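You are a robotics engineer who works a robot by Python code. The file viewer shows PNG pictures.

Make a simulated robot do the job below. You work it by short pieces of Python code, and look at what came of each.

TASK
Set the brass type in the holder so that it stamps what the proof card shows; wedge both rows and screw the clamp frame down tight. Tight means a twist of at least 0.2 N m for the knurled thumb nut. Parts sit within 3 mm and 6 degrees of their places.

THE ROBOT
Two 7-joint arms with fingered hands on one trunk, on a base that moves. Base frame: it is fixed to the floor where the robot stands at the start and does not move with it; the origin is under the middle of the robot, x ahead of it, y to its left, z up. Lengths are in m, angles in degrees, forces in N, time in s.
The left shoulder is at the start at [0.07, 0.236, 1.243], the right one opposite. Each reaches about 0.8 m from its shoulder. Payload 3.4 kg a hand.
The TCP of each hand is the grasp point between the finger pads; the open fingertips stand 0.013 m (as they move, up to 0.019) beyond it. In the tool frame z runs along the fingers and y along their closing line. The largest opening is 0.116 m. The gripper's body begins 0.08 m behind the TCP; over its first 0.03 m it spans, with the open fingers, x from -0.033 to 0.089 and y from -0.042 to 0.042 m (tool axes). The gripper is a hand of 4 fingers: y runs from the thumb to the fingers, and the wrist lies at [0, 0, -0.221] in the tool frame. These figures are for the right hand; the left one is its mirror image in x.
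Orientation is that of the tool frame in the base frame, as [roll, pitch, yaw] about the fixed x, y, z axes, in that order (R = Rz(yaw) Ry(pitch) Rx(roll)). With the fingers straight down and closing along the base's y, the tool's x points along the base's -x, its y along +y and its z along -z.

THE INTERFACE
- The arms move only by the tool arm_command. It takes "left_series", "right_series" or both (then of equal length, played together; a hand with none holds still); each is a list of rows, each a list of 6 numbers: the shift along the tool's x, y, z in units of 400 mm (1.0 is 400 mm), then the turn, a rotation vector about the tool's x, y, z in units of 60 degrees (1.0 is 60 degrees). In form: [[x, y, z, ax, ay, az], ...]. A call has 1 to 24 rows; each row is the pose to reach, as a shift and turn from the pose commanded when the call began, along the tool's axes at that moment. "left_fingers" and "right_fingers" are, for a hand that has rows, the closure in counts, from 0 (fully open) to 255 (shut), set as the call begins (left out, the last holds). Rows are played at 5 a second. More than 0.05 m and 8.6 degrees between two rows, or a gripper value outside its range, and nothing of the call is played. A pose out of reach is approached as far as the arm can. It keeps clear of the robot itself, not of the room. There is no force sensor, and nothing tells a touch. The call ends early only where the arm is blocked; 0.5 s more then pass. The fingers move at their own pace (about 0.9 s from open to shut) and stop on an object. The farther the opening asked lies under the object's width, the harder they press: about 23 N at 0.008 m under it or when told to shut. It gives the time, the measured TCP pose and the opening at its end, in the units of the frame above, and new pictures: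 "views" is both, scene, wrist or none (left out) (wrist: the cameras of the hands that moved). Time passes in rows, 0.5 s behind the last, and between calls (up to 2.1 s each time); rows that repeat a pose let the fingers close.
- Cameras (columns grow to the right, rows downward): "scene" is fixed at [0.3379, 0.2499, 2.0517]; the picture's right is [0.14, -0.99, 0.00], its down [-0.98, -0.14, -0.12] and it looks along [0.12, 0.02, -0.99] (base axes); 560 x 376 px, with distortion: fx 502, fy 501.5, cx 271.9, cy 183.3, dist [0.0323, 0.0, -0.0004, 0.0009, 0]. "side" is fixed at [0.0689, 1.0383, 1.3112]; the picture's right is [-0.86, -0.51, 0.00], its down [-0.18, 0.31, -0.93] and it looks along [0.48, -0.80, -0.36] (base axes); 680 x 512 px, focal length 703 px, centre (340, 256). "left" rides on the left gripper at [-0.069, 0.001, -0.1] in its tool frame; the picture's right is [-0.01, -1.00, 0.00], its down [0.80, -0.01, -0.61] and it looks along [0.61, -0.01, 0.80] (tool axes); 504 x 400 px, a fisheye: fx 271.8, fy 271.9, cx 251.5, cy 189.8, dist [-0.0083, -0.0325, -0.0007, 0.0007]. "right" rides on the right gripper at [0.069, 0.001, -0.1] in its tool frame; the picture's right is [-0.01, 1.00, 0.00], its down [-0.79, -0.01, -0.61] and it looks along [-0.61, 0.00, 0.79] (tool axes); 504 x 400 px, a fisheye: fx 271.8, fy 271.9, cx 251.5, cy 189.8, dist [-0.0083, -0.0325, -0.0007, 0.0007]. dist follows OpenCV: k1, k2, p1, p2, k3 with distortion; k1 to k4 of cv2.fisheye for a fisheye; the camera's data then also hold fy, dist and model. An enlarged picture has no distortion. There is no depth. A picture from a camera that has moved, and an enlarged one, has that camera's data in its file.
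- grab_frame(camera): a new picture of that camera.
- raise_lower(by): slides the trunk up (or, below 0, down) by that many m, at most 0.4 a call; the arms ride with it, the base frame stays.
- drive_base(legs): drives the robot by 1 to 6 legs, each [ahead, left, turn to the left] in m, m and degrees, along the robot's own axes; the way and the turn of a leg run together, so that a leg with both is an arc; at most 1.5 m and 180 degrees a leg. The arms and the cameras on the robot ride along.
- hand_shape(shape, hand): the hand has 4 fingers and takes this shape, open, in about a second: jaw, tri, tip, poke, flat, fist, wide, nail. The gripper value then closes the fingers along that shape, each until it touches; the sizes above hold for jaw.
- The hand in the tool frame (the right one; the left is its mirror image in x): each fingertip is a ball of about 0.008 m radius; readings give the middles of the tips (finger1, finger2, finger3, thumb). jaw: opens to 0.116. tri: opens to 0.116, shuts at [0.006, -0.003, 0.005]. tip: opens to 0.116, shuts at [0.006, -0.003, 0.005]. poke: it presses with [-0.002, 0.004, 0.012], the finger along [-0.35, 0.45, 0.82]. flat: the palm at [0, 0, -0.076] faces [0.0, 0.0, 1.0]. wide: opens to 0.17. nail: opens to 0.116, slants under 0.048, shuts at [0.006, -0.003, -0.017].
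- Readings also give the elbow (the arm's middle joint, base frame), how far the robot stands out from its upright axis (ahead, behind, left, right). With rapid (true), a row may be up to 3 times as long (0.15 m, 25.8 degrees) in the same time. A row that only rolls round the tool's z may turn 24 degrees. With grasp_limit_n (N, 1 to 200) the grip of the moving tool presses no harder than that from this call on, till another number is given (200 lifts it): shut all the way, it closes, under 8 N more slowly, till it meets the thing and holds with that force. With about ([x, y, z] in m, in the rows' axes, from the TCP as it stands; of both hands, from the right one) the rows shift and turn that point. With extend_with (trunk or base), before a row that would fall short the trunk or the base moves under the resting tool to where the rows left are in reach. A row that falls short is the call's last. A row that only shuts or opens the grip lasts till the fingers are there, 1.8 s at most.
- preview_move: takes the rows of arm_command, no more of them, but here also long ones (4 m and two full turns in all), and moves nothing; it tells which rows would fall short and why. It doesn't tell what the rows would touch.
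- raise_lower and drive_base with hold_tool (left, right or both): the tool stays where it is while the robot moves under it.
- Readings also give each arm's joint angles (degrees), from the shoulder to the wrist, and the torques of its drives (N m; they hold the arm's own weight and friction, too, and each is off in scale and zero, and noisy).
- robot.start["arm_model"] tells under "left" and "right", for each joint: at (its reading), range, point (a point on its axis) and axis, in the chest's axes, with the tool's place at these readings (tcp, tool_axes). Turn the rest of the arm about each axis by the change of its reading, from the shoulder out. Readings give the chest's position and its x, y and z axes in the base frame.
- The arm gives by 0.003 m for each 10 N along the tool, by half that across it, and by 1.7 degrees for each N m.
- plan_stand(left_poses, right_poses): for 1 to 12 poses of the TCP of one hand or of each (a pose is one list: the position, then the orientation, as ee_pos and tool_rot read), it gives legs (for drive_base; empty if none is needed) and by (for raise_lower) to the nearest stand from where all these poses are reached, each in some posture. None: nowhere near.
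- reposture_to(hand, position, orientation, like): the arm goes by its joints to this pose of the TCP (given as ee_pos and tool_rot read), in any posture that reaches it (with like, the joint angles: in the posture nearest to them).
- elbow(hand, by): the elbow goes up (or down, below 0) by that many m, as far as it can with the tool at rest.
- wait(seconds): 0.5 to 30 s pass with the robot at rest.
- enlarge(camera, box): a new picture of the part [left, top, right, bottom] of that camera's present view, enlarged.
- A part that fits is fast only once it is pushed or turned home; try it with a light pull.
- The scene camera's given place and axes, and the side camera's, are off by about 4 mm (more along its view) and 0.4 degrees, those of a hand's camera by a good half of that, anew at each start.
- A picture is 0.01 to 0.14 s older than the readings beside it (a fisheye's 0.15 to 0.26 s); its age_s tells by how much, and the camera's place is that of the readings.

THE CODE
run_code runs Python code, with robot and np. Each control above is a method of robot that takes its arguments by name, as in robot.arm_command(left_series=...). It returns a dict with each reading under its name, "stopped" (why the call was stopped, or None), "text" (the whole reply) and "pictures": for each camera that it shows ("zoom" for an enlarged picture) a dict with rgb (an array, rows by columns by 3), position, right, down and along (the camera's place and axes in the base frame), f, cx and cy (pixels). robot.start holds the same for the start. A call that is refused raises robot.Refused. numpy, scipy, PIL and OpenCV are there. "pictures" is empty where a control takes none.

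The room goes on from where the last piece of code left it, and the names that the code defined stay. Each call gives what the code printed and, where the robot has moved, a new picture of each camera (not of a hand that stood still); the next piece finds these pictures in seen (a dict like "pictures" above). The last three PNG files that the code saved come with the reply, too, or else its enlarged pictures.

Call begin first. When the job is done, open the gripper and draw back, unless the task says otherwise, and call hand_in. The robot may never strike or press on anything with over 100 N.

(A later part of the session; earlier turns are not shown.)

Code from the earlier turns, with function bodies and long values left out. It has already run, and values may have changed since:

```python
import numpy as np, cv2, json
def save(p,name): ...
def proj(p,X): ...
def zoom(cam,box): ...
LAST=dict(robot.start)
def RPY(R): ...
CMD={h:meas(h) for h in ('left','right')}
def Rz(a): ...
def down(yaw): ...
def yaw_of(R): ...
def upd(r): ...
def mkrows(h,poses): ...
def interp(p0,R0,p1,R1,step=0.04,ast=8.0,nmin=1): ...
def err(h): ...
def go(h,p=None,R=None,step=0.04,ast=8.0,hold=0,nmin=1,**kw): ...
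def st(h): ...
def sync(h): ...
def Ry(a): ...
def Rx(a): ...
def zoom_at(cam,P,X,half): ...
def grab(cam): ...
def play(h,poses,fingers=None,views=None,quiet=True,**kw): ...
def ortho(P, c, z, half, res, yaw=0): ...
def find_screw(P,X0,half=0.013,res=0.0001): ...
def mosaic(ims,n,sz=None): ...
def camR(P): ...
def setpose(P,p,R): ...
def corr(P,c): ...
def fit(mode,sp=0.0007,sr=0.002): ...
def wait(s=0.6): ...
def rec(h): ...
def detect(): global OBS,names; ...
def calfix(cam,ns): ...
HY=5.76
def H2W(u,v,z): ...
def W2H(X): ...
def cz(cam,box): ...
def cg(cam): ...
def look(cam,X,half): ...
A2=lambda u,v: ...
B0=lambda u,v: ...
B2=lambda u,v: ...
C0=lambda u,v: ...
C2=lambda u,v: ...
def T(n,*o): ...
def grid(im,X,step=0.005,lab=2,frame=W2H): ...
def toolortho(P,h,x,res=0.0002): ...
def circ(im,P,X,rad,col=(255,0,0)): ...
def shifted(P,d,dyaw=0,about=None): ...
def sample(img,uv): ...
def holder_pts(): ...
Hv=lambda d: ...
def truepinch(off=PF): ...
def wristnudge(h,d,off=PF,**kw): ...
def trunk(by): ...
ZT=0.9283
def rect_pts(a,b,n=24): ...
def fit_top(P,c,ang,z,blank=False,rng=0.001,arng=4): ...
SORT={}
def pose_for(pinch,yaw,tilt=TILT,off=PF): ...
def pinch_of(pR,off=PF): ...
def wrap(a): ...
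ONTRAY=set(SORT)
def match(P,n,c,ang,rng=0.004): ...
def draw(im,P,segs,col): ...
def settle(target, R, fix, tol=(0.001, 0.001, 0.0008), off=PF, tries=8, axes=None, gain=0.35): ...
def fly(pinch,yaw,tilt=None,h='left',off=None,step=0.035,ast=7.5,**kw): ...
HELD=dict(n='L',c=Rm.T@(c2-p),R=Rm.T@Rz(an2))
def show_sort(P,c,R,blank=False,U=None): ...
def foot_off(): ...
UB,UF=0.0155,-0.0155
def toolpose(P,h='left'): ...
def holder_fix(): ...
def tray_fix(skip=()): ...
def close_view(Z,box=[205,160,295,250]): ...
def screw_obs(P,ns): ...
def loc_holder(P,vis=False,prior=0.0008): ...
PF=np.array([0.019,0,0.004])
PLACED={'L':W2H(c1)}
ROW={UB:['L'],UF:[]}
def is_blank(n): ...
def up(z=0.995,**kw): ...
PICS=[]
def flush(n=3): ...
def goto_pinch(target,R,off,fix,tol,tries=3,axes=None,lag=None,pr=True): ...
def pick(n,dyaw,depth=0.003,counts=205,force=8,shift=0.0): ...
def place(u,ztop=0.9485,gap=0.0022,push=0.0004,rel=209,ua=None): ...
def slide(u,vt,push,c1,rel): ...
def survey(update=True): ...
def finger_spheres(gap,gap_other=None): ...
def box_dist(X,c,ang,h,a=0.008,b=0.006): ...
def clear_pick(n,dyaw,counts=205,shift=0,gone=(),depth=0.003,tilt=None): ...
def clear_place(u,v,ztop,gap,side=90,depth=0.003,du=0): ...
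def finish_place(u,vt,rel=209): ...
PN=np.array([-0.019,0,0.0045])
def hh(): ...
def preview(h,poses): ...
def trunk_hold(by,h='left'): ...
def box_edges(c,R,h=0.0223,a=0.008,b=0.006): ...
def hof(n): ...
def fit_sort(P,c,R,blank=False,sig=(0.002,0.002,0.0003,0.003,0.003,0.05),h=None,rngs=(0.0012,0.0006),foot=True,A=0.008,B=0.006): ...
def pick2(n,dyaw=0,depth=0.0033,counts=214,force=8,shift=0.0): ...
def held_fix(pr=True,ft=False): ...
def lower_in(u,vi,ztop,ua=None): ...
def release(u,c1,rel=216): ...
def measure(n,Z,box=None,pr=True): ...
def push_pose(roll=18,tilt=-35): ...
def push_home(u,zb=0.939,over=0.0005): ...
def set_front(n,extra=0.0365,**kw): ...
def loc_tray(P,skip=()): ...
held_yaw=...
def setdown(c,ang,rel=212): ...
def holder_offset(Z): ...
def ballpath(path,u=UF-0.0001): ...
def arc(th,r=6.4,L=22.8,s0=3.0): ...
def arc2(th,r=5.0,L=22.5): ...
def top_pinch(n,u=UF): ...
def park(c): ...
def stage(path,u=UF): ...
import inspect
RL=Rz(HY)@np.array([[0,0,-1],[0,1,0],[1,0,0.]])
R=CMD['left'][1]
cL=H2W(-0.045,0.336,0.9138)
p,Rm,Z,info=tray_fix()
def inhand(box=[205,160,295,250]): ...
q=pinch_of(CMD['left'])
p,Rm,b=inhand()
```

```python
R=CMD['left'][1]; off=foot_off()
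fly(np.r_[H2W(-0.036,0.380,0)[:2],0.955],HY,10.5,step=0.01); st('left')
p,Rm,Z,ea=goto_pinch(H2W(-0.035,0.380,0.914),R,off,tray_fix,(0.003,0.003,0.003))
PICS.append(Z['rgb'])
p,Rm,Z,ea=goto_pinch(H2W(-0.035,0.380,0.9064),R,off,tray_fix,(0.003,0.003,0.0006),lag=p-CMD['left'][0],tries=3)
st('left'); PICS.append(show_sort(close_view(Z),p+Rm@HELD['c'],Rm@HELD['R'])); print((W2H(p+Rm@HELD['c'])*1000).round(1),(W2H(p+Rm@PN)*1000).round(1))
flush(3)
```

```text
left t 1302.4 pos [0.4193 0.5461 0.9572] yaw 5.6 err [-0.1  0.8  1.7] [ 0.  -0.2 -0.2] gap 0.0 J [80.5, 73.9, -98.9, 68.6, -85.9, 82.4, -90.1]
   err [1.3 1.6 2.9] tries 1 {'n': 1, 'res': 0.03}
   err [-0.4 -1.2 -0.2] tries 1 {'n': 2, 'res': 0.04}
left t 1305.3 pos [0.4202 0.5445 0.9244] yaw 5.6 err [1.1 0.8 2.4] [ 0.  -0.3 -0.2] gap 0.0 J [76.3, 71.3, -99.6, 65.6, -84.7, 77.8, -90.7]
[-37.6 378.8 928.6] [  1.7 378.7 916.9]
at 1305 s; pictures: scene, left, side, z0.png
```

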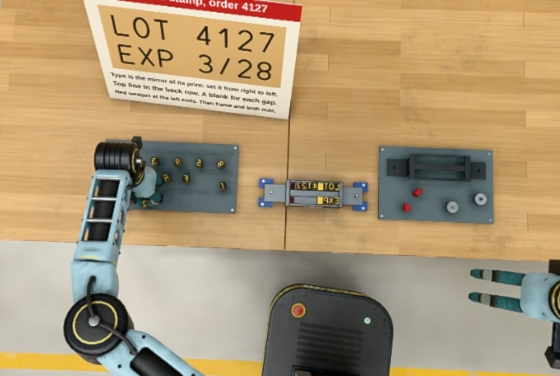

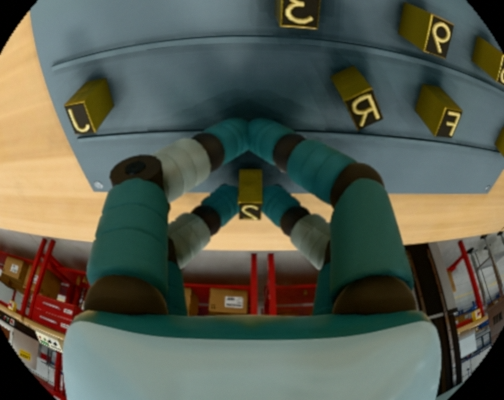

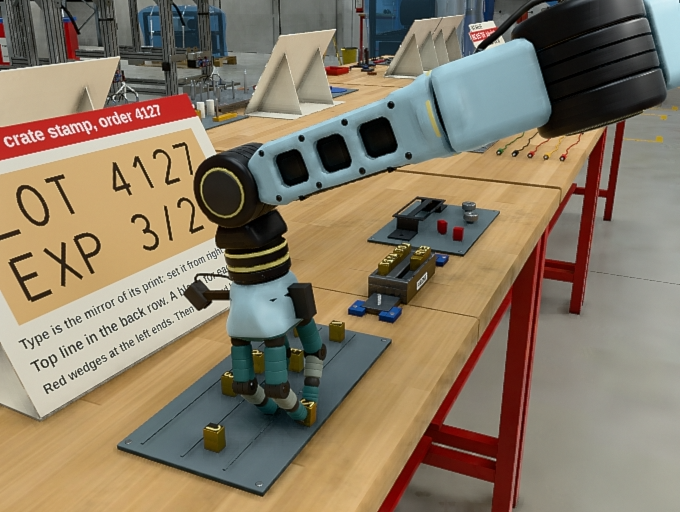

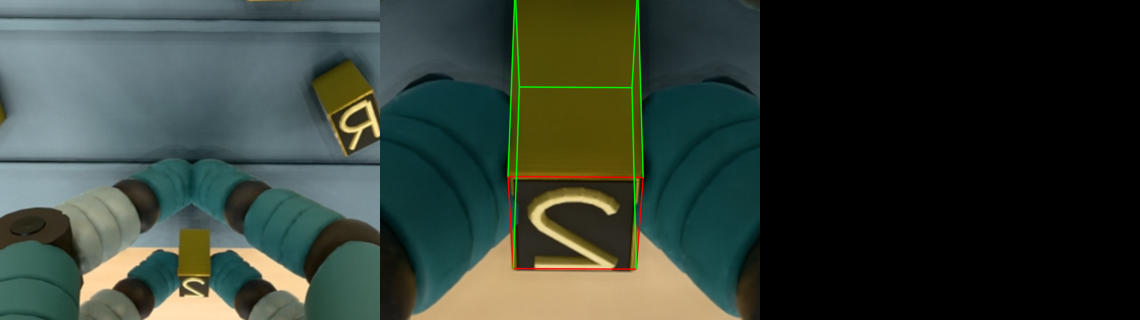

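```python
go('left',fingers=255,grasp_limit_n=2,hold=1)
go('left',CMD['left'][0]+Rz(HY)@[0.0016,0,-0.0003],nmin=3); p,Rm,b=inhand()
go('left',fingers=212,hold=1); wait(0.5); p,Rm,b=inhand()
go('left',CMD['left'][0]+[0,0,0.03],step=0.007); 
fly(np.r_[H2W(-0.036,0.36,0)[:2],0.985],HY,-15); st('left')
p,Rm,Z,info=tray_fix(); PICS.append(Z['rgb'])
c,sc=match(Z,'2b',H2W(-0.0355,0.379,0.9288),HY); print((W2H(c)*1000).round(1),sc)
flush(3)
```

```text
left t 1312.5 pos [0.4199 0.525  0.9977] yaw 5.9 err [ 0.6 -0.2  3.9] [ 0.2 -0.1  0.1] gap 0.02 J [81.0, 97.1, -94.0, 101.3, -94.8, 62.2, -78.7]
[-36.1 379.2 928.8] 0.9575250744819641
at 1313 s; pictures: scene, left, side, z0.png
```

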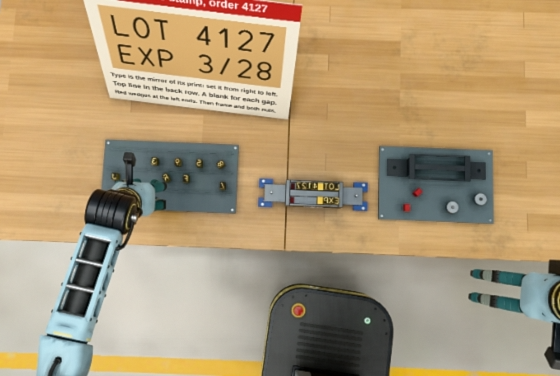

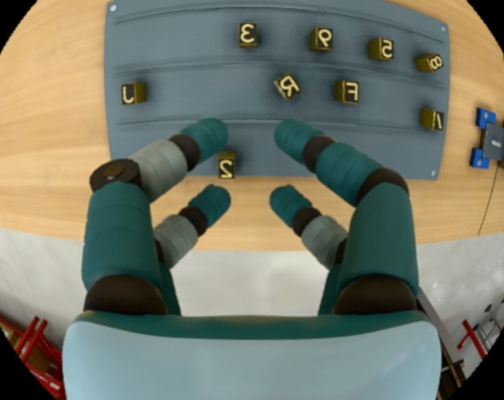

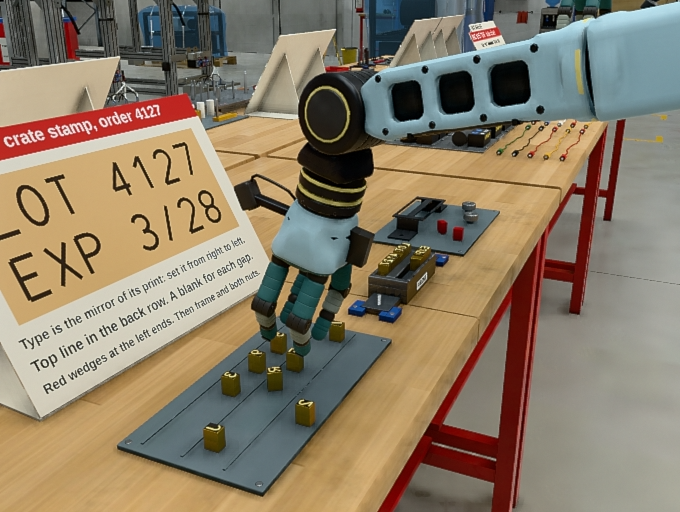

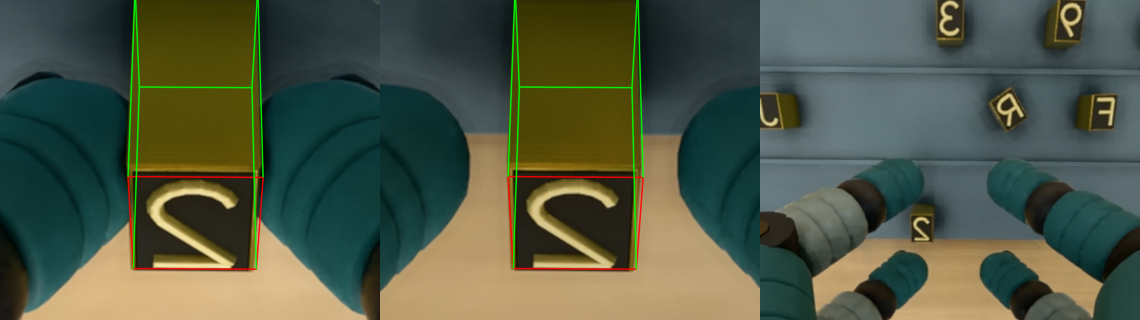

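```python
SORT['2b']=[np.r_[c[:2],ZT],HY]; ONTRAY.add('2b')
trunk_hold(1.345-LAST['chest position'][2])
TILT=-9
for n in ['3','/','2b']: print(n,clear_pick(n,90,205,depth=0.0015))
try:
    pick2('3',dyaw=90,depth=0.0014,counts=205,force=8)
finally:
    flush(3)
print(HELD['c']-PF)
```

```text
None (array([ 2.4232, -0.0621,  3.5187]), array([0.2784, 0.1284, 0.0174])) [0.0022, 0.0013, 1.3472] [83.9, 92.7, -108.0, 96.6, -96.3, 51.3, -78.0] [0.0834, 0.5109, 1.3355]
3 [(12.4, 'R'), (37.1, 'J')]
/ [(11.3, '8'), (15.2, '5')]
2b [(32.5, 'J'), (37.1, 'R')]
pick 3 yaw 95.8 [(12.4, 'R'), (37.1, 'J')]
   seen [-0.43 -0.23  0.01] dang 0.2 ncc 0.96 54 4 lag [2.69 0.54 3.33]
   err [-0.2 -0.7 -0.3] tries 2 {'n': 4, 'res': 0.2}
   gripped n 35 [-0.04  0.06  0.03] [-0.4 -0.1 -0.7] ncc 0.93 tips mid 1.3 c [19.7  1.2  3. ]
   lifted n 47 [-0.03  0.22  0.39] [ 0.  -0.7  0.4]
[ 0.0004  0.0012 -0.0014]
at 1328 s; pictures: scene, right, left, side, z0.png
```

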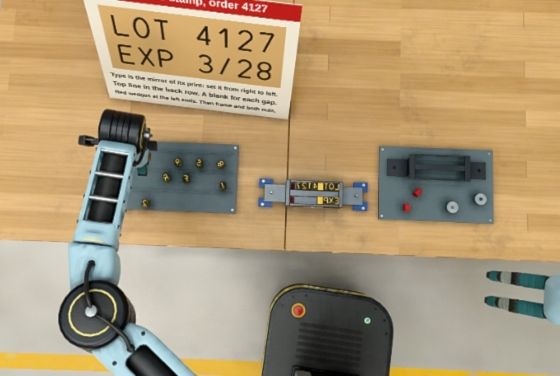

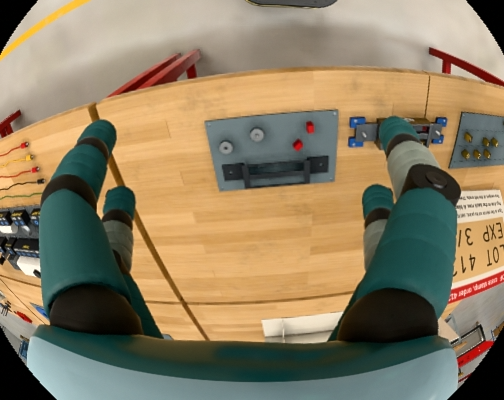

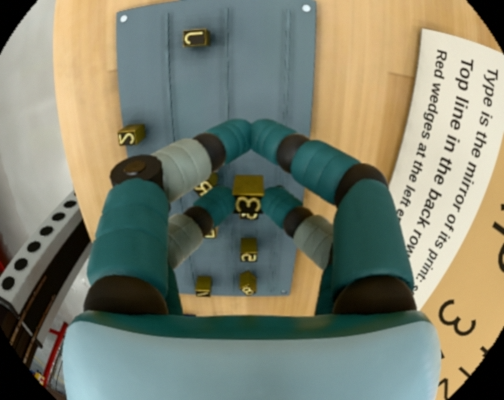

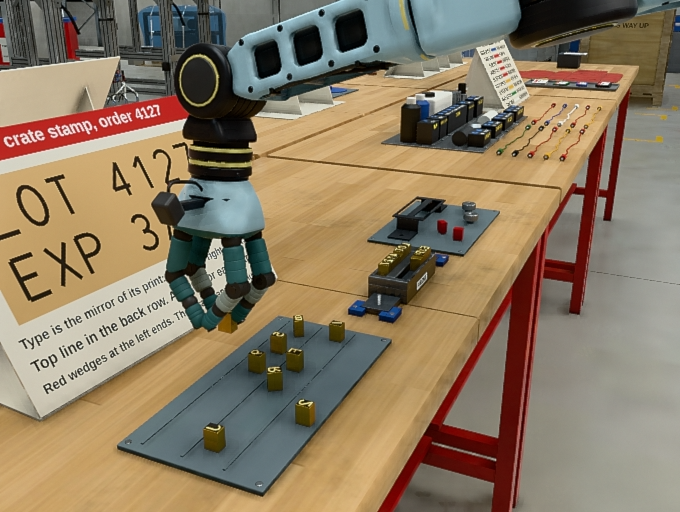

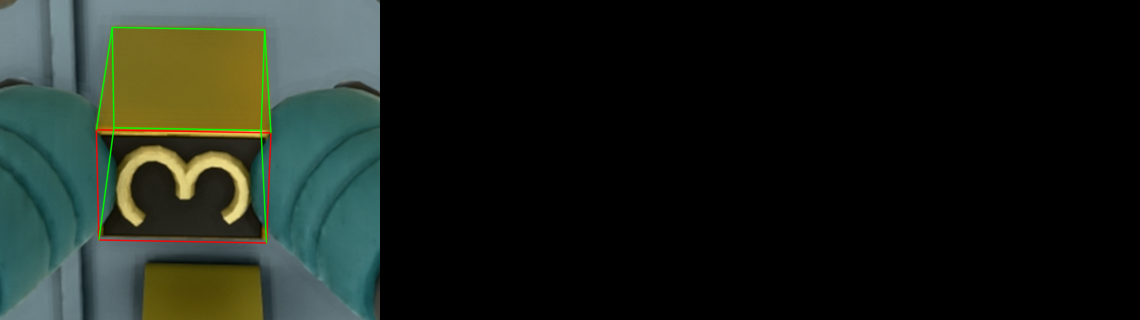

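```python
def enter_front(ztop=0.9490,gap=0.0022,push=0.0003,u=UF):
    n=HELD['n']; h=hof(n); k=len(ROW[u]); ua=u
    vt=PLACED[ROW[u][-1]][1]+0.012; vi=vt+gap
    yaw=HY+held_yaw(); print('place',n,'yaw',round(yaw-HY,1),'v',round(vt*1000,1),'in at',round(vi*1000,1))
    q=pinch_of(CMD['left']); mid=(q+H2W(ua,vi,0.995))/2
    fly(H2W(ua,vi,0.995),yaw,step=0.02); R=CMD['left'][1]; off=foot_off()
    fly(H2W(ua,vi,0.978),yaw)
    p,Rm,b,c1,R1,inf=held_fix(ft=True); PICS.append(show_sort(b,c1,R1))
    if inf['n']<25 or np.abs(inf['dx']).max()>1.0: raise RuntimeError('slipped')
    p,Rm,Z,ea=goto_pinch(H2W(ua,vi,0.950),R,off,holder_fix,(0.0007,0.0007,0.002),axes=Rz(HY),lag=p-CMD['left'][0])
    p,Rm,Z,ea=goto_pinch(H2W(ua,vi,0.9362),R,off,holder_fix,(0.0003,0.001,0.001),axes=Rz(HY),lag=p-CMD['left'][0],tries=7)
    lag0=p-CMD['left'][0]; zf=ztop-h
    for z1 in [0.9315,zf]:
        zc=W2H(p+Rm@off)[2]
        go('left',CMD['left'][0]+[0,0,z1-zc],step=0.003)
        p,Rm,b,c1,R1,inf=held_fix()
        if (p-CMD['left'][0]-lag0)[2]>0.0018 or abs(inf['dx'][1])>0.6 or c1[2]-h>z1+0.0018:
            PICS.append(show_sort(b,c1,R1)); raise RuntimeError('did not go in freely')
    go('left',CMD['left'][0]+Rz(HY)@[0,vt-push-W2H(c1)[1],0],nmin=3); p,Rm,b,c1,R1,inf=held_fix()
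    if W2H(c1)[1]>vt+0.0004:
        go('left',CMD['left'][0]+Rz(HY)@[0,vt-push-W2H(c1)[1],0],nmin=2); p,Rm,b,c1,R1,inf=held_fix()
    PICS.append(show_sort(b,c1,R1))
    for it in range(2):
        go('left',CMD['left'][0]+[0,0,0.9451-c1[2]],step=0.0015); p,Rm,b,c1,R1,inf=held_fix()
        if c1[2]<0.9459: break
    PICS.append(show_sort(b,c1,R1)); return c1
try:
    c1=enter_front()
finally: flush(3)
```

```text
place 3 yaw 90.2 v -0.8 in at 1.4
   foot [-13.9   1.9 964. ] top [-14.2   2.5 986.5] rpy [-1.6 -0.9  0.7] inhand n 46 [-0.01  1.39  2.77] lag [2.57 0.28 4.46] 86.0 226.0
Traceback (most recent call last):
  File "code95", line 28, in <module>
    c1=enter_front()
  File "code95", line 9, in enter_front
    if inf['n']<25 or np.abs(inf['dx']).max()>1.0: raise RuntimeError('slipped')
                                                   ^^^^^^^^^^^^^^^^^^^^^^^^^^^^^
RuntimeError: slipped
at 1334 s; pictures: scene, left, side, z0.png
```

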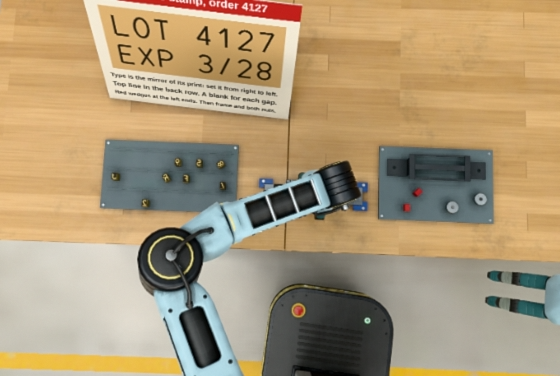

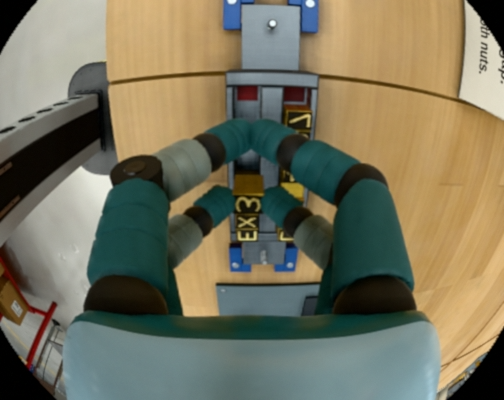

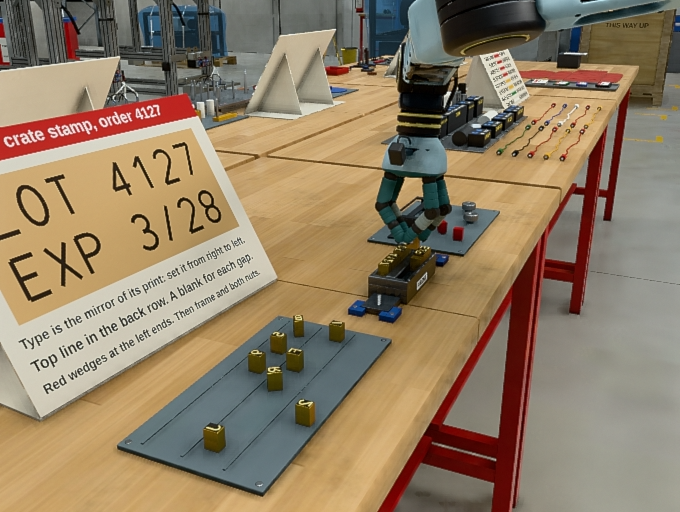

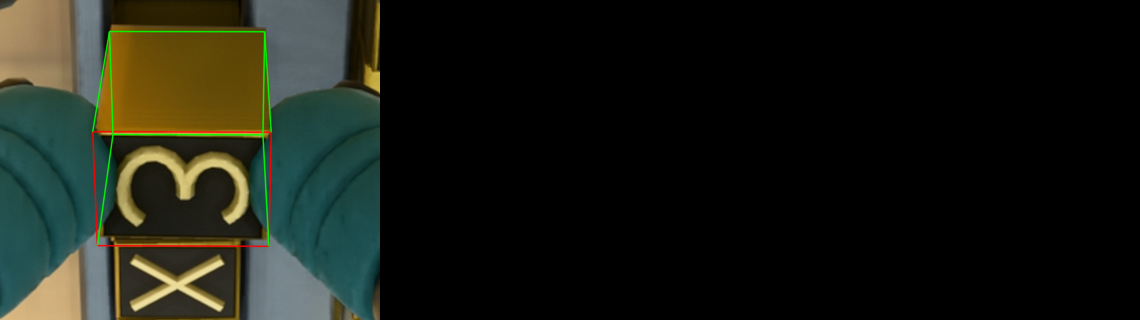

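```python
REF={}
def set_ref():
    wait(0.5); b=cz('left',[205,160,295,250]); p,Rm=toolpose(b); uv=proj(b,p+Rm@HELD['c'])[0].round().astype(int)
    REF.update(uv=uv,t=b['rgb'][uv[1]-42:uv[1]+42,uv[0]-62:uv[0]+62].astype(np.float32).copy())
def glyph_shift(b):
    s=cv2.matchTemplate(b['rgb'][...,0].astype(np.float32),REF['t'][...,0],cv2.TM_CCOEFF_NORMED); u0,v0=REF['uv'][0]-62,REF['uv'][1]-42
    w=s[v0-45:v0+46,u0-45:u0+46]; i,j=np.unravel_index(w.argmax(),w.shape)
    return np.array([j-45,i-45])/10.7,float(w.max())
def held_fix2():
    p,Rm,Z,info=holder_fix(); b=close_view(Z); c1=p+Rm@HELD['c']; R1=Rm@HELD['R']; d,sc=glyph_shift(b)
    print('   foot',(W2H(c1-R1[:,2]*hh())*1000).round(1),'top',(W2H(c1)*1000).round(1),'rpy',RPY(Rz(-HY)@R1).round(1),'slip',d.round(1),round(sc,2),'lag',Hv(p-CMD['left'][0]),info['n'],info['nend'])
    return p,Rm,b,c1,R1,(np.abs(d).max() if sc>0.7 else 9)
def enter_front(ztop=0.9490,gap=0.0022,push=0.0003,u=UF):
    n=HELD['n']; h=hof(n); k=len(ROW[u]); ua=u
    vt=PLACED[ROW[u][-1]][1]+0.012; vi=vt+gap
    yaw=HY+held_yaw(); print('place',n,'yaw',round(yaw-HY,1),'v',round(vt*1000,1),'in at',round(vi*1000,1))
    if np.linalg.norm((pinch_of(CMD['left'])-H2W(ua,vi,0))[:2])>0.01: fly(H2W(ua,vi,0.995),yaw,step=0.02)
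    fly(H2W(ua,vi,0.976),yaw); R=CMD['left'][1]; off=foot_off()
    p,Rm,b,c1,R1,sl=held_fix2()
    if sl>0.5: PICS.append(show_sort(b,c1,R1)); raise RuntimeError('slipped')
    p,Rm,Z,ea=goto_pinch(H2W(ua,vi,0.950),R,off,holder_fix,(0.0007,0.0007,0.002),axes=Rz(HY),lag=0.7*(p-CMD['left'][0]))
    p,Rm,Z,ea=goto_pinch(H2W(ua,vi,0.9362),R,off,holder_fix,(0.0003,0.001,0.001),axes=Rz(HY),lag=p-CMD['left'][0],tries=7)
    lag0=p-CMD['left'][0]; zf=ztop-h
    for z1 in [0.9315,zf]:
        zc=W2H(p+Rm@off)[2]
        go('left',CMD['left'][0]+[0,0,z1-zc],step=0.003)
        p,Rm,b,c1,R1,sl=held_fix2()
        if (p-CMD['left'][0]-lag0)[2]>0.0018 or sl>0.7 or c1[2]-h>z1+0.0018:
            PICS.append(show_sort(b,c1,R1)); raise RuntimeError('did not go in freely')
    go('left',CMD['left'][0]+Rz(HY)@[0,vt-push-W2H(c1)[1],0],nmin=3); p,Rm,b,c1,R1,sl=held_fix2()
    if W2H(c1)[1]>vt+0.0004:
        go('left',CMD['left'][0]+Rz(HY)@[0,vt-push-W2H(c1)[1],0],nmin=2); p,Rm,b,c1,R1,sl=held_fix2()
    PICS.append(show_sort(b,c1,R1))
    for it in range(2):
        go('left',CMD['left'][0]+[0,0,0.9451-c1[2]],step=0.0015); p,Rm,b,c1,R1,sl=held_fix2()
        if c1[2]<0.9459: break
    PICS.append(show_sort(b,c1,R1)); return c1
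set_ref()
try:
    c1=enter_front()
finally: flush(3)
```

```text
place 3 yaw 90.2 v -0.8 in at 1.4
   foot [-13.5   1.7 958.6] top [-13.9   1.8 981.1] rpy [-0.4 -0.9 -0.2] slip [0. 0.] 1.0 lag [2.88 1.02 3.86] 84.0 226.0
   err [0.  0.5 1.3] tries 2 {'n': 84.0, 'nend': 226.0}
   err [-0.1  0.1 -0.6] tries 4 {'n': 83.0, 'nend': 226.0}
   foot [-15.4   1.9 931.5] top [-15.7   2.1 954. ] rpy [-0.3 -0.8 -0.2] slip [0. 0.] 1.0 lag [2.01 1.34 3.95] 82.0 226.0
   foot [-16.    1.3 926.4] top [-16.4   1.4 948.9] rpy [-0.2 -1.  -0.1] slip [0.1 0. ] 1.0 lag [1.32 0.65 3.87] 79.0 226.0
   foot [-15.7  -0.7 926.4] top [-16.1  -0.6 948.9] rpy [-0.3 -0.8 -0.3] slip [0. 0.] 0.99 lag [1.7  1.14 3.87] 81.0 26.0
   foot [-15.1  -0.5 922.7] top [-15.5  -0.3 945.2] rpy [-0.4 -0.9 -0.2] slip [-0.1  0. ] 1.0 lag [2.21 1.46 3.94] 78.0 26.0
at 1347 s; pictures: scene, left, side, z0.png
```

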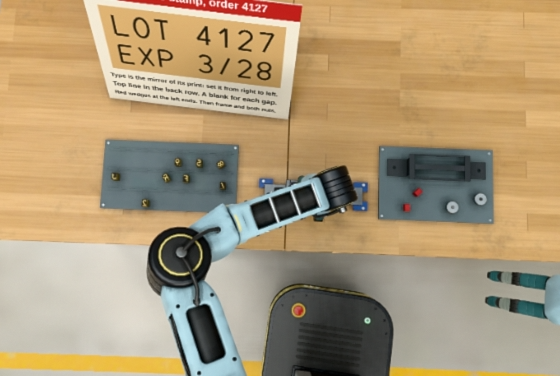

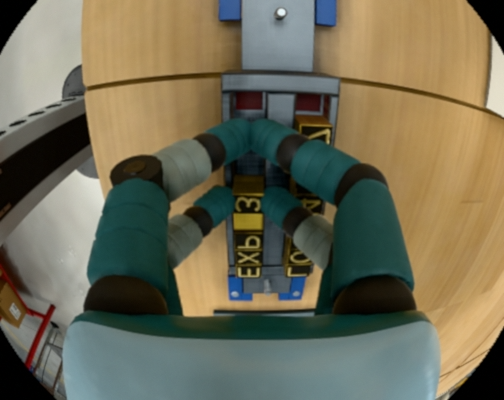

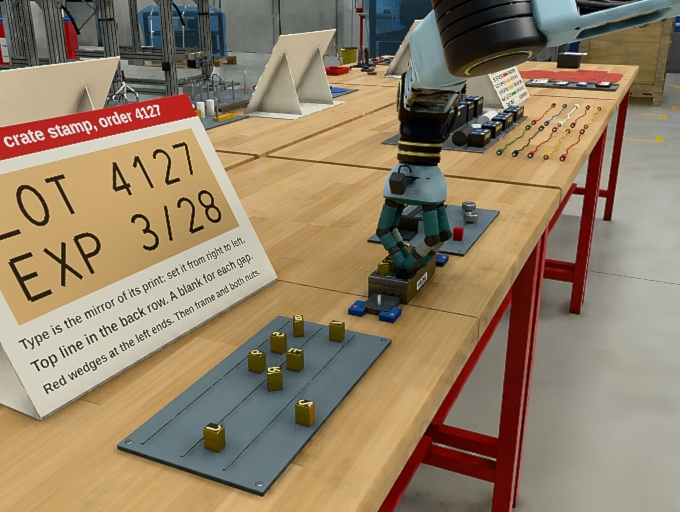

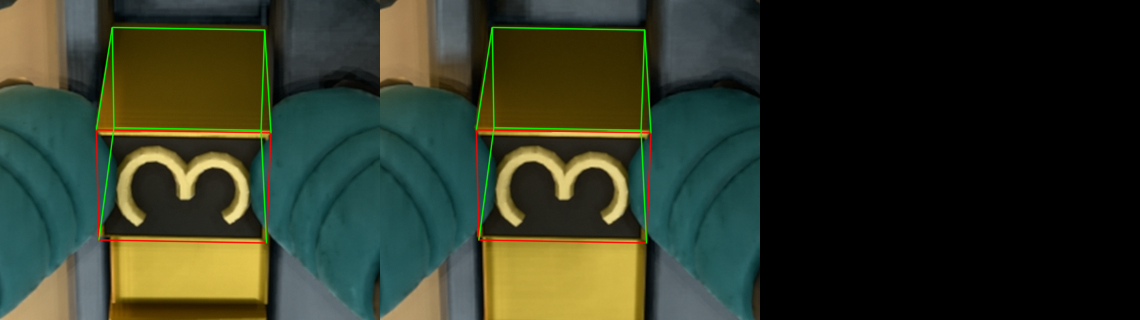

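```python
def let_go(c1,u=UF):
    n=HELD['n']
    go('left',CMD['left'][0]+Rz(HY)@[-0.0005,0,0],fingers=255,grasp_limit_n=2,hold=1)
    go('left',fingers=217,hold=1); p,Rm,b,c2,R2,sl=held_fix2(); PICS.append(b['rgb']); print(LAST['left_fingertips'][1:3])
    go('left',CMD['left'][0]+Rz(HY)@[0.0005,0,0.003],step=0.0015); p,Rm,b,c2,R2,sl=held_fix2(); PICS.append(b['rgb'])
    go('left',CMD['left'][0]+[0,0,0.003],step=0.0015); go('left',fingers=205)
    go('left',CMD['left'][0]+[0,0,0.022],step=0.007); p,Rm,Z,info=holder_fix()
    PLACED[n]=np.array([u,W2H(c1)[1],0.9223+hof(n)]); ROW[u].append(n)
    PICS.append(zoom('left',[180,110,320,250])['rgb'])
    q,sc,inf=measure(n,Z); print(holder_offset(Z))
    if sc>0.8 and inf['n']>20: PLACED[n]=q
    else: raise RuntimeError('check the sort')
    up()
try: let_go(c1)
finally: flush(3)
```

```text
foot [-16.4  -0.9 923.1] top [-16.8  -0.8 945.6] rpy [-0.4 -0.9  0. ] slip [ 0.7 -0.5] 0.98 lag [1.37 0.96 4.37] 79.0 26.0
[[0.0191, 0.0168, 0.0049], [0.0191, -0.0151, 0.0042]]
   foot [-16.4  -0.9 926.7] top [-16.7  -0.7 949.2] rpy [-0.4 -0.8  0.1] slip [ 1.7 -3.1] 0.96 lag [0.92 1.07 4.91] 81.0 26.0
    3 [-15.13   0.13 944.8 ] yaw 1.3 n 63 ncc 0.95
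(2, {'backL': -0.15, 'backR': -0.15, 'frontL': 0.1, 'frontR': -0.1, 'left': -0.05})
at 1356 s; pictures: scene, left, side, z0.png
```

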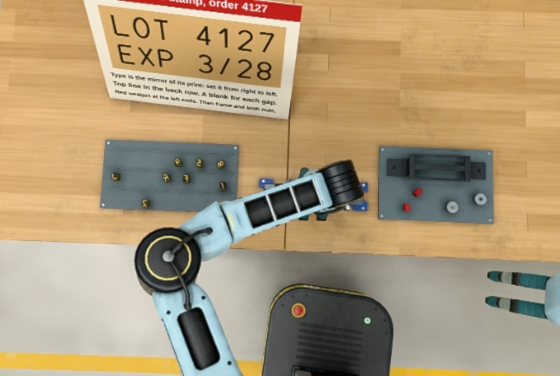

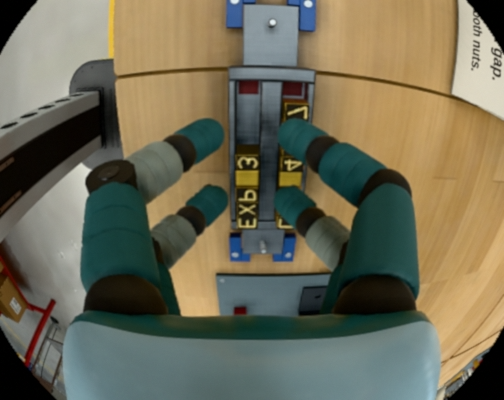

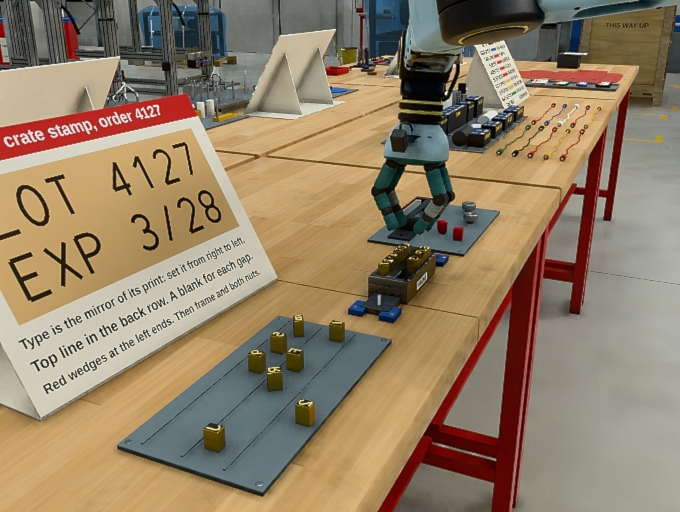

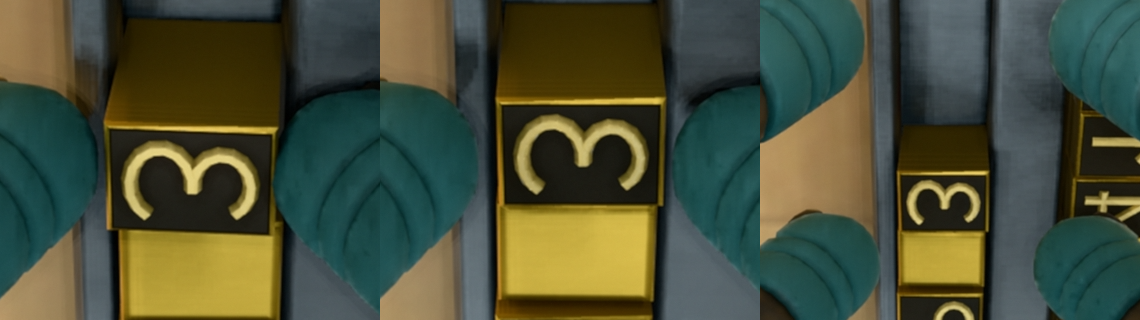

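```python
src=inspect.getsource(enter_front).replace("vt=PLACED[ROW[u][-1]][1]+0.012; vi=vt+gap","vt=-0.0489+0.012*k; vi=max(vt,PLACED[ROW[u][-1]][1]+0.012)+gap").replace("push=0.0003","push=0.0006")
exec(src)
def front_cross(n):
    pick2(n,dyaw=90,depth=0.0014,counts=205,force=8); set_ref(); print(HELD['c']-PF)
    c1=enter_front(); let_go(c1)
try: front_cross('/')
finally: flush(3)
```

```text
pick / yaw 95.8 [(11.4, '8'), (15.3, '5')]
   seen [-0.28 -0.56 -0.06] dang 0.4 ncc 0.97 54 2 lag [1.8  0.23 3.75]
   err [-0.8  0.3  0.3] tries 1 {'n': 3, 'res': 0.92}
   gripped n 15 [-0.53 -0.11  0.  ] [0.  0.  0.5] ncc 0.94 tips mid -1.0 c [18.6 -0.8  2.8]
   lifted n 58 [ 0.3  -0.24 -0.43] [-0.9  0.6 -0.3]
[-0.0001 -0.0011 -0.0008]
place / yaw 89.8 v 11.1 in at 14.3
   foot [-14.   15.6 957.8] top [-13.8  16.  980.3] rpy [-0.9  0.6  0.2] slip [0.1 0. ] 1.0 lag [0.57 1.68 3.53] 79.0 226.0
   err [ 0.   0.2 -1. ] tries 2 {'n': 82.0, 'nend': 226.0}
   err [-0.3 -0.5 -0.1] tries 3 {'n': 80.0, 'nend': 226.0}
   foot [-15.5  14.4 930.9] top [-15.2  14.7 953.4] rpy [-0.9  0.8  0.3] slip [0.1 0. ] 1.0 lag [1.89 1.78 3.59] 78.0 226.0
   foot [-15.2  13.9 926.4] top [-15.   14.3 948.9] rpy [-1.   0.7  0.2] slip [0.1 0. ] 1.0 lag [2.15 1.38 3.48] 76.0 226.0
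   foot [-14.9  10.8 927.9] top [-14.6  11.1 950.4] rpy [-0.9  0.7  0.3] slip [0. 0.] 1.0 lag [2.49 1.98 5.02] 78.0 226.0
   foot [-15.2  10.4 922.7] top [-14.9  10.8 945.2] rpy [-1.   0.7  0.2] slip [-0.1  0. ] 1.0 lag [2.2  1.63 5.13] 73.0 226.0
   foot [-15.9  10.1 923.2] top [-15.6  10.5 945.7] rpy [-1.   0.6  0.1] slip [-0.9 -0.6] 0.96 lag [2.01 1.35 5.55] 73.0 226.0
[[0.0181, 0.0175, 0.0051], [0.0185, -0.0169, 0.0044]]
   foot [-17.1   9.  924.6] top [-16.8   9.4 947.1] rpy [-0.8  0.6  0.1] slip [ 0.7 -2.5] 0.98 lag [0.32 0.22 3.99] 79.0 226.0
    / [-15.42  10.81 944.82] yaw 0.3 n 61 ncc 0.97
(2, {'backL': -0.1, 'backR': -0.05, 'frontL': 0.05, 'frontR': -0.05, 'left': -0.07})
at 1391 s; pictures: scene, left, side, z0.png
```

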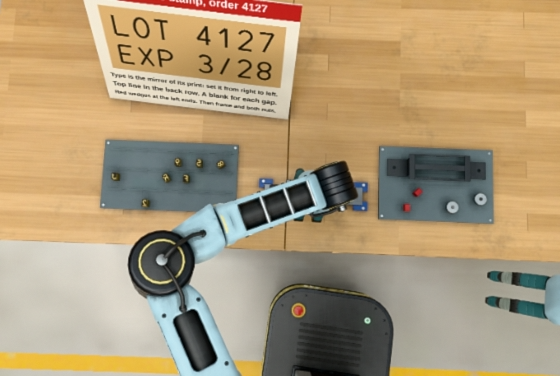

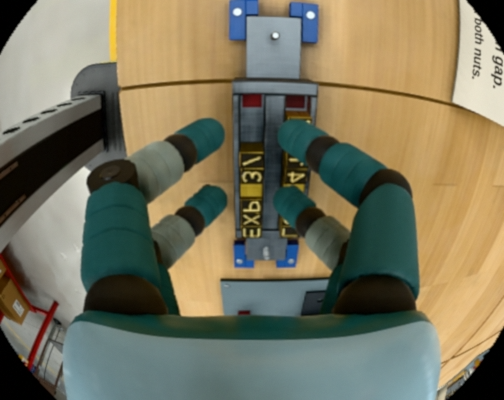

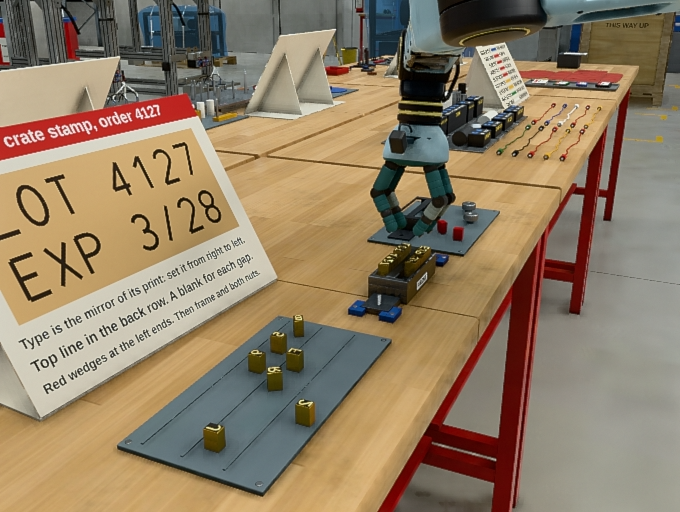

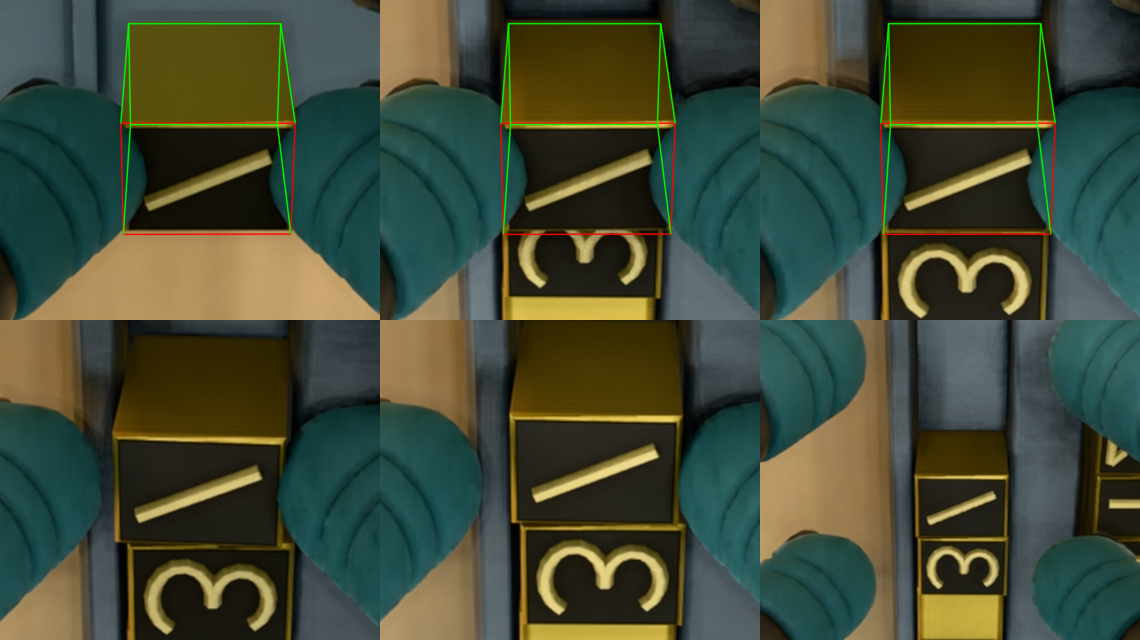

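```python
try: front_cross('2b')
finally: flush(3)
```

```text
pick 2b yaw 95.8 [(32.6, 'J'), (37.2, 'R')]
   seen [ 0.4  -0.21 -0.03] dang -0.2 ncc 0.94 54 2 lag [3.12 0.55 2.68]
   err [-0.8 -0.4  0.5] tries 2 {'n': 2, 'res': 0.27}
   gripped n 23 [-0.01  0.03  0.01] [-0.2 -0.  -0.3] ncc 0.93 tips mid 0.1 c [18.9  0.5  3.6]
   lifted n 44 [0.13 0.15 0.34] [-0.9  0.1 -0.1]
[-0.0003  0.0004 -0.0007]
place 2b yaw 90.5 v 23.1 in at 25.3
   foot [-14.   25.6 957.4] top [-14.1  26.  979.9] rpy [-0.9 -0.1  0.1] slip [0.1 0. ] 0.99 lag [1.76 0.5  3.23] 80.0 226.0
   err [-0.1 -0.6  0.9] tries 1 {'n': 80.0, 'nend': 226.0}
   err [0.1 0.6 0.4] tries 2 {'n': 63.0, 'nend': 213.0}
   foot [-15.1  25.7 930.7] top [-15.1  26.1 953.2] rpy [-1.  -0.1  0. ] slip [0.1 0. ] 0.99 lag [2.33 0.58 2.93] 64.0 213.0
   foot [-15.1  25.5 927.3] top [-15.1  25.9 949.8] rpy [-0.9  0.  -0. ] slip [0. 0.] 0.99 lag [2.41 0.34 3.73] 64.0 213.0
   foot [-15.   22.1 927.3] top [-14.9  22.4 949.8] rpy [-0.9  0.1 -0. ] slip [0. 0.] 0.99 lag [2.55 0.29 3.79] 76.0 226.0
   foot [-15.3  22.7 922.6] top [-15.3  23.  945.1] rpy [-0.9 -0.1 -0.1] slip [-0.1  0.1] 0.99 lag [2.18 0.89 3.8 ] 54.0 214.0
   foot [-16.5  22.4 923.2] top [-16.6  22.8 945.7] rpy [-1.  -0.2 -0.2] slip [-0.1 -0.7] 0.97 lag [1.37 0.65 4.37] 65.0 225.0
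[[0.0187, 0.0169, 0.0048], [0.0181, -0.0142, 0.0038]]
   foot [-16.4  22.1 926.2] top [-16.5  22.4 948.7] rpy [-0.9 -0.  -0.1] slip [ 1.  -2.6] 0.97 lag [1.03 0.28 4.4 ] 68.0 226.0
    2b [-15.23  23.   944.82] yaw -0.1 n 44 ncc 0.96
(2, {'backL': 0.0, 'backR': 0.45, 'frontL': -0.2, 'frontR': -0.4, 'left': 0.1})
at 1428 s; pictures: scene, left, side, z0.png
```

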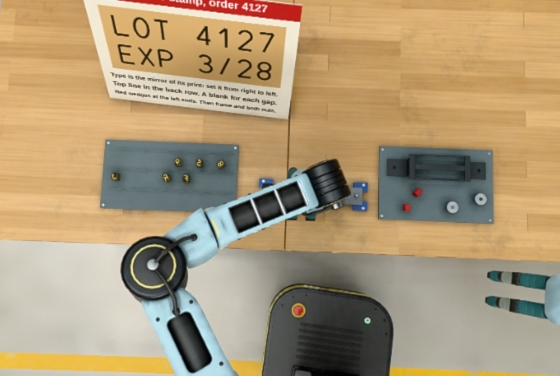

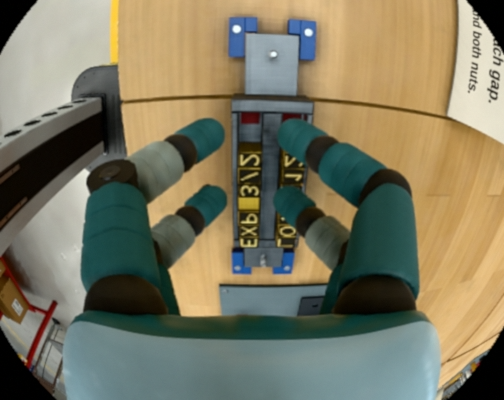

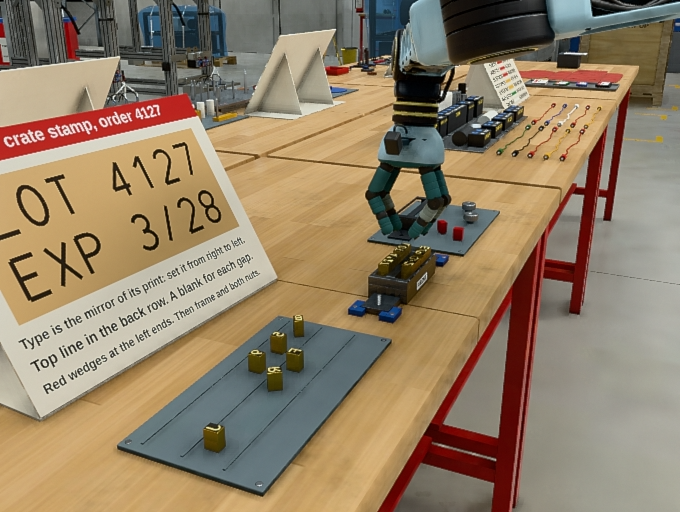

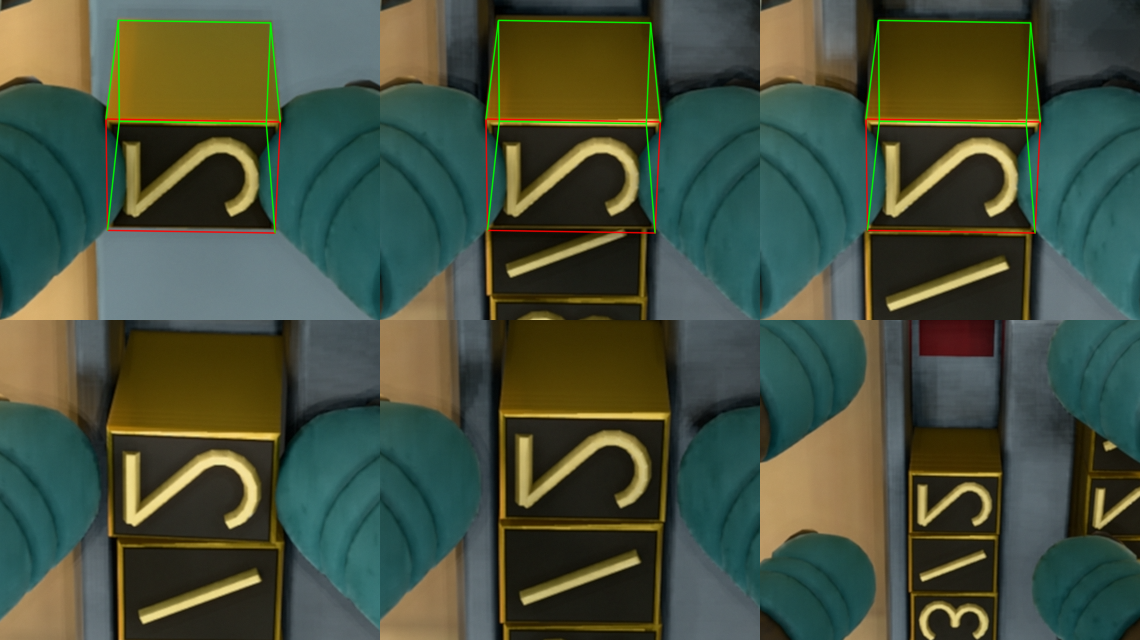

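```python
c,an=SORT['8']
fly(np.r_[c[:2],0.995],HY+34,-9,step=0.03); fly(np.r_[c[:2]-Rz(HY+34)[:2,0]*0.012,0.955],HY+34,-20,fingers=170)
p,Rm,Z,info=tray_fix(('8',)); uv=proj(cg('left'),c)[0]; b=close_view(Z,[uv[0]-40,uv[1]-40,uv[0]+40,uv[1]+40])
c0,sc=match(b,'8',np.r_[c[:2],0.9288],an); c0[2]=c[2]
c1,R1,inf,U=fit_sort(b,c0,Rz(an),False,sig=(0.002,0.002,0.0001,1e-5,1e-5,0.05),foot=False); print(sc,inf,Hv(c1-c))
im,X=ortho(b,c1,0.9289,(0.011,0.009),0.00004,an+inf['dr'][2])
save(np.hstack([im,im[::-1,::-1]]),'z0.png'); save(b,'z1.png')
P=zoom('scene',[150,0,300,100]); save(P,'z2.png')
```

```text
0.9630318880081177 {'n': 68, 'of': 68, 'dx': array([-0.01,  0.21, -0.1 ]), 'dr': array([-0. ,  0. ,  0.3])} [-0.2  -0.27 -0.1 ]
at 1432 s; pictures: scene, left, side, z0.png, z1.png, z2.png
```

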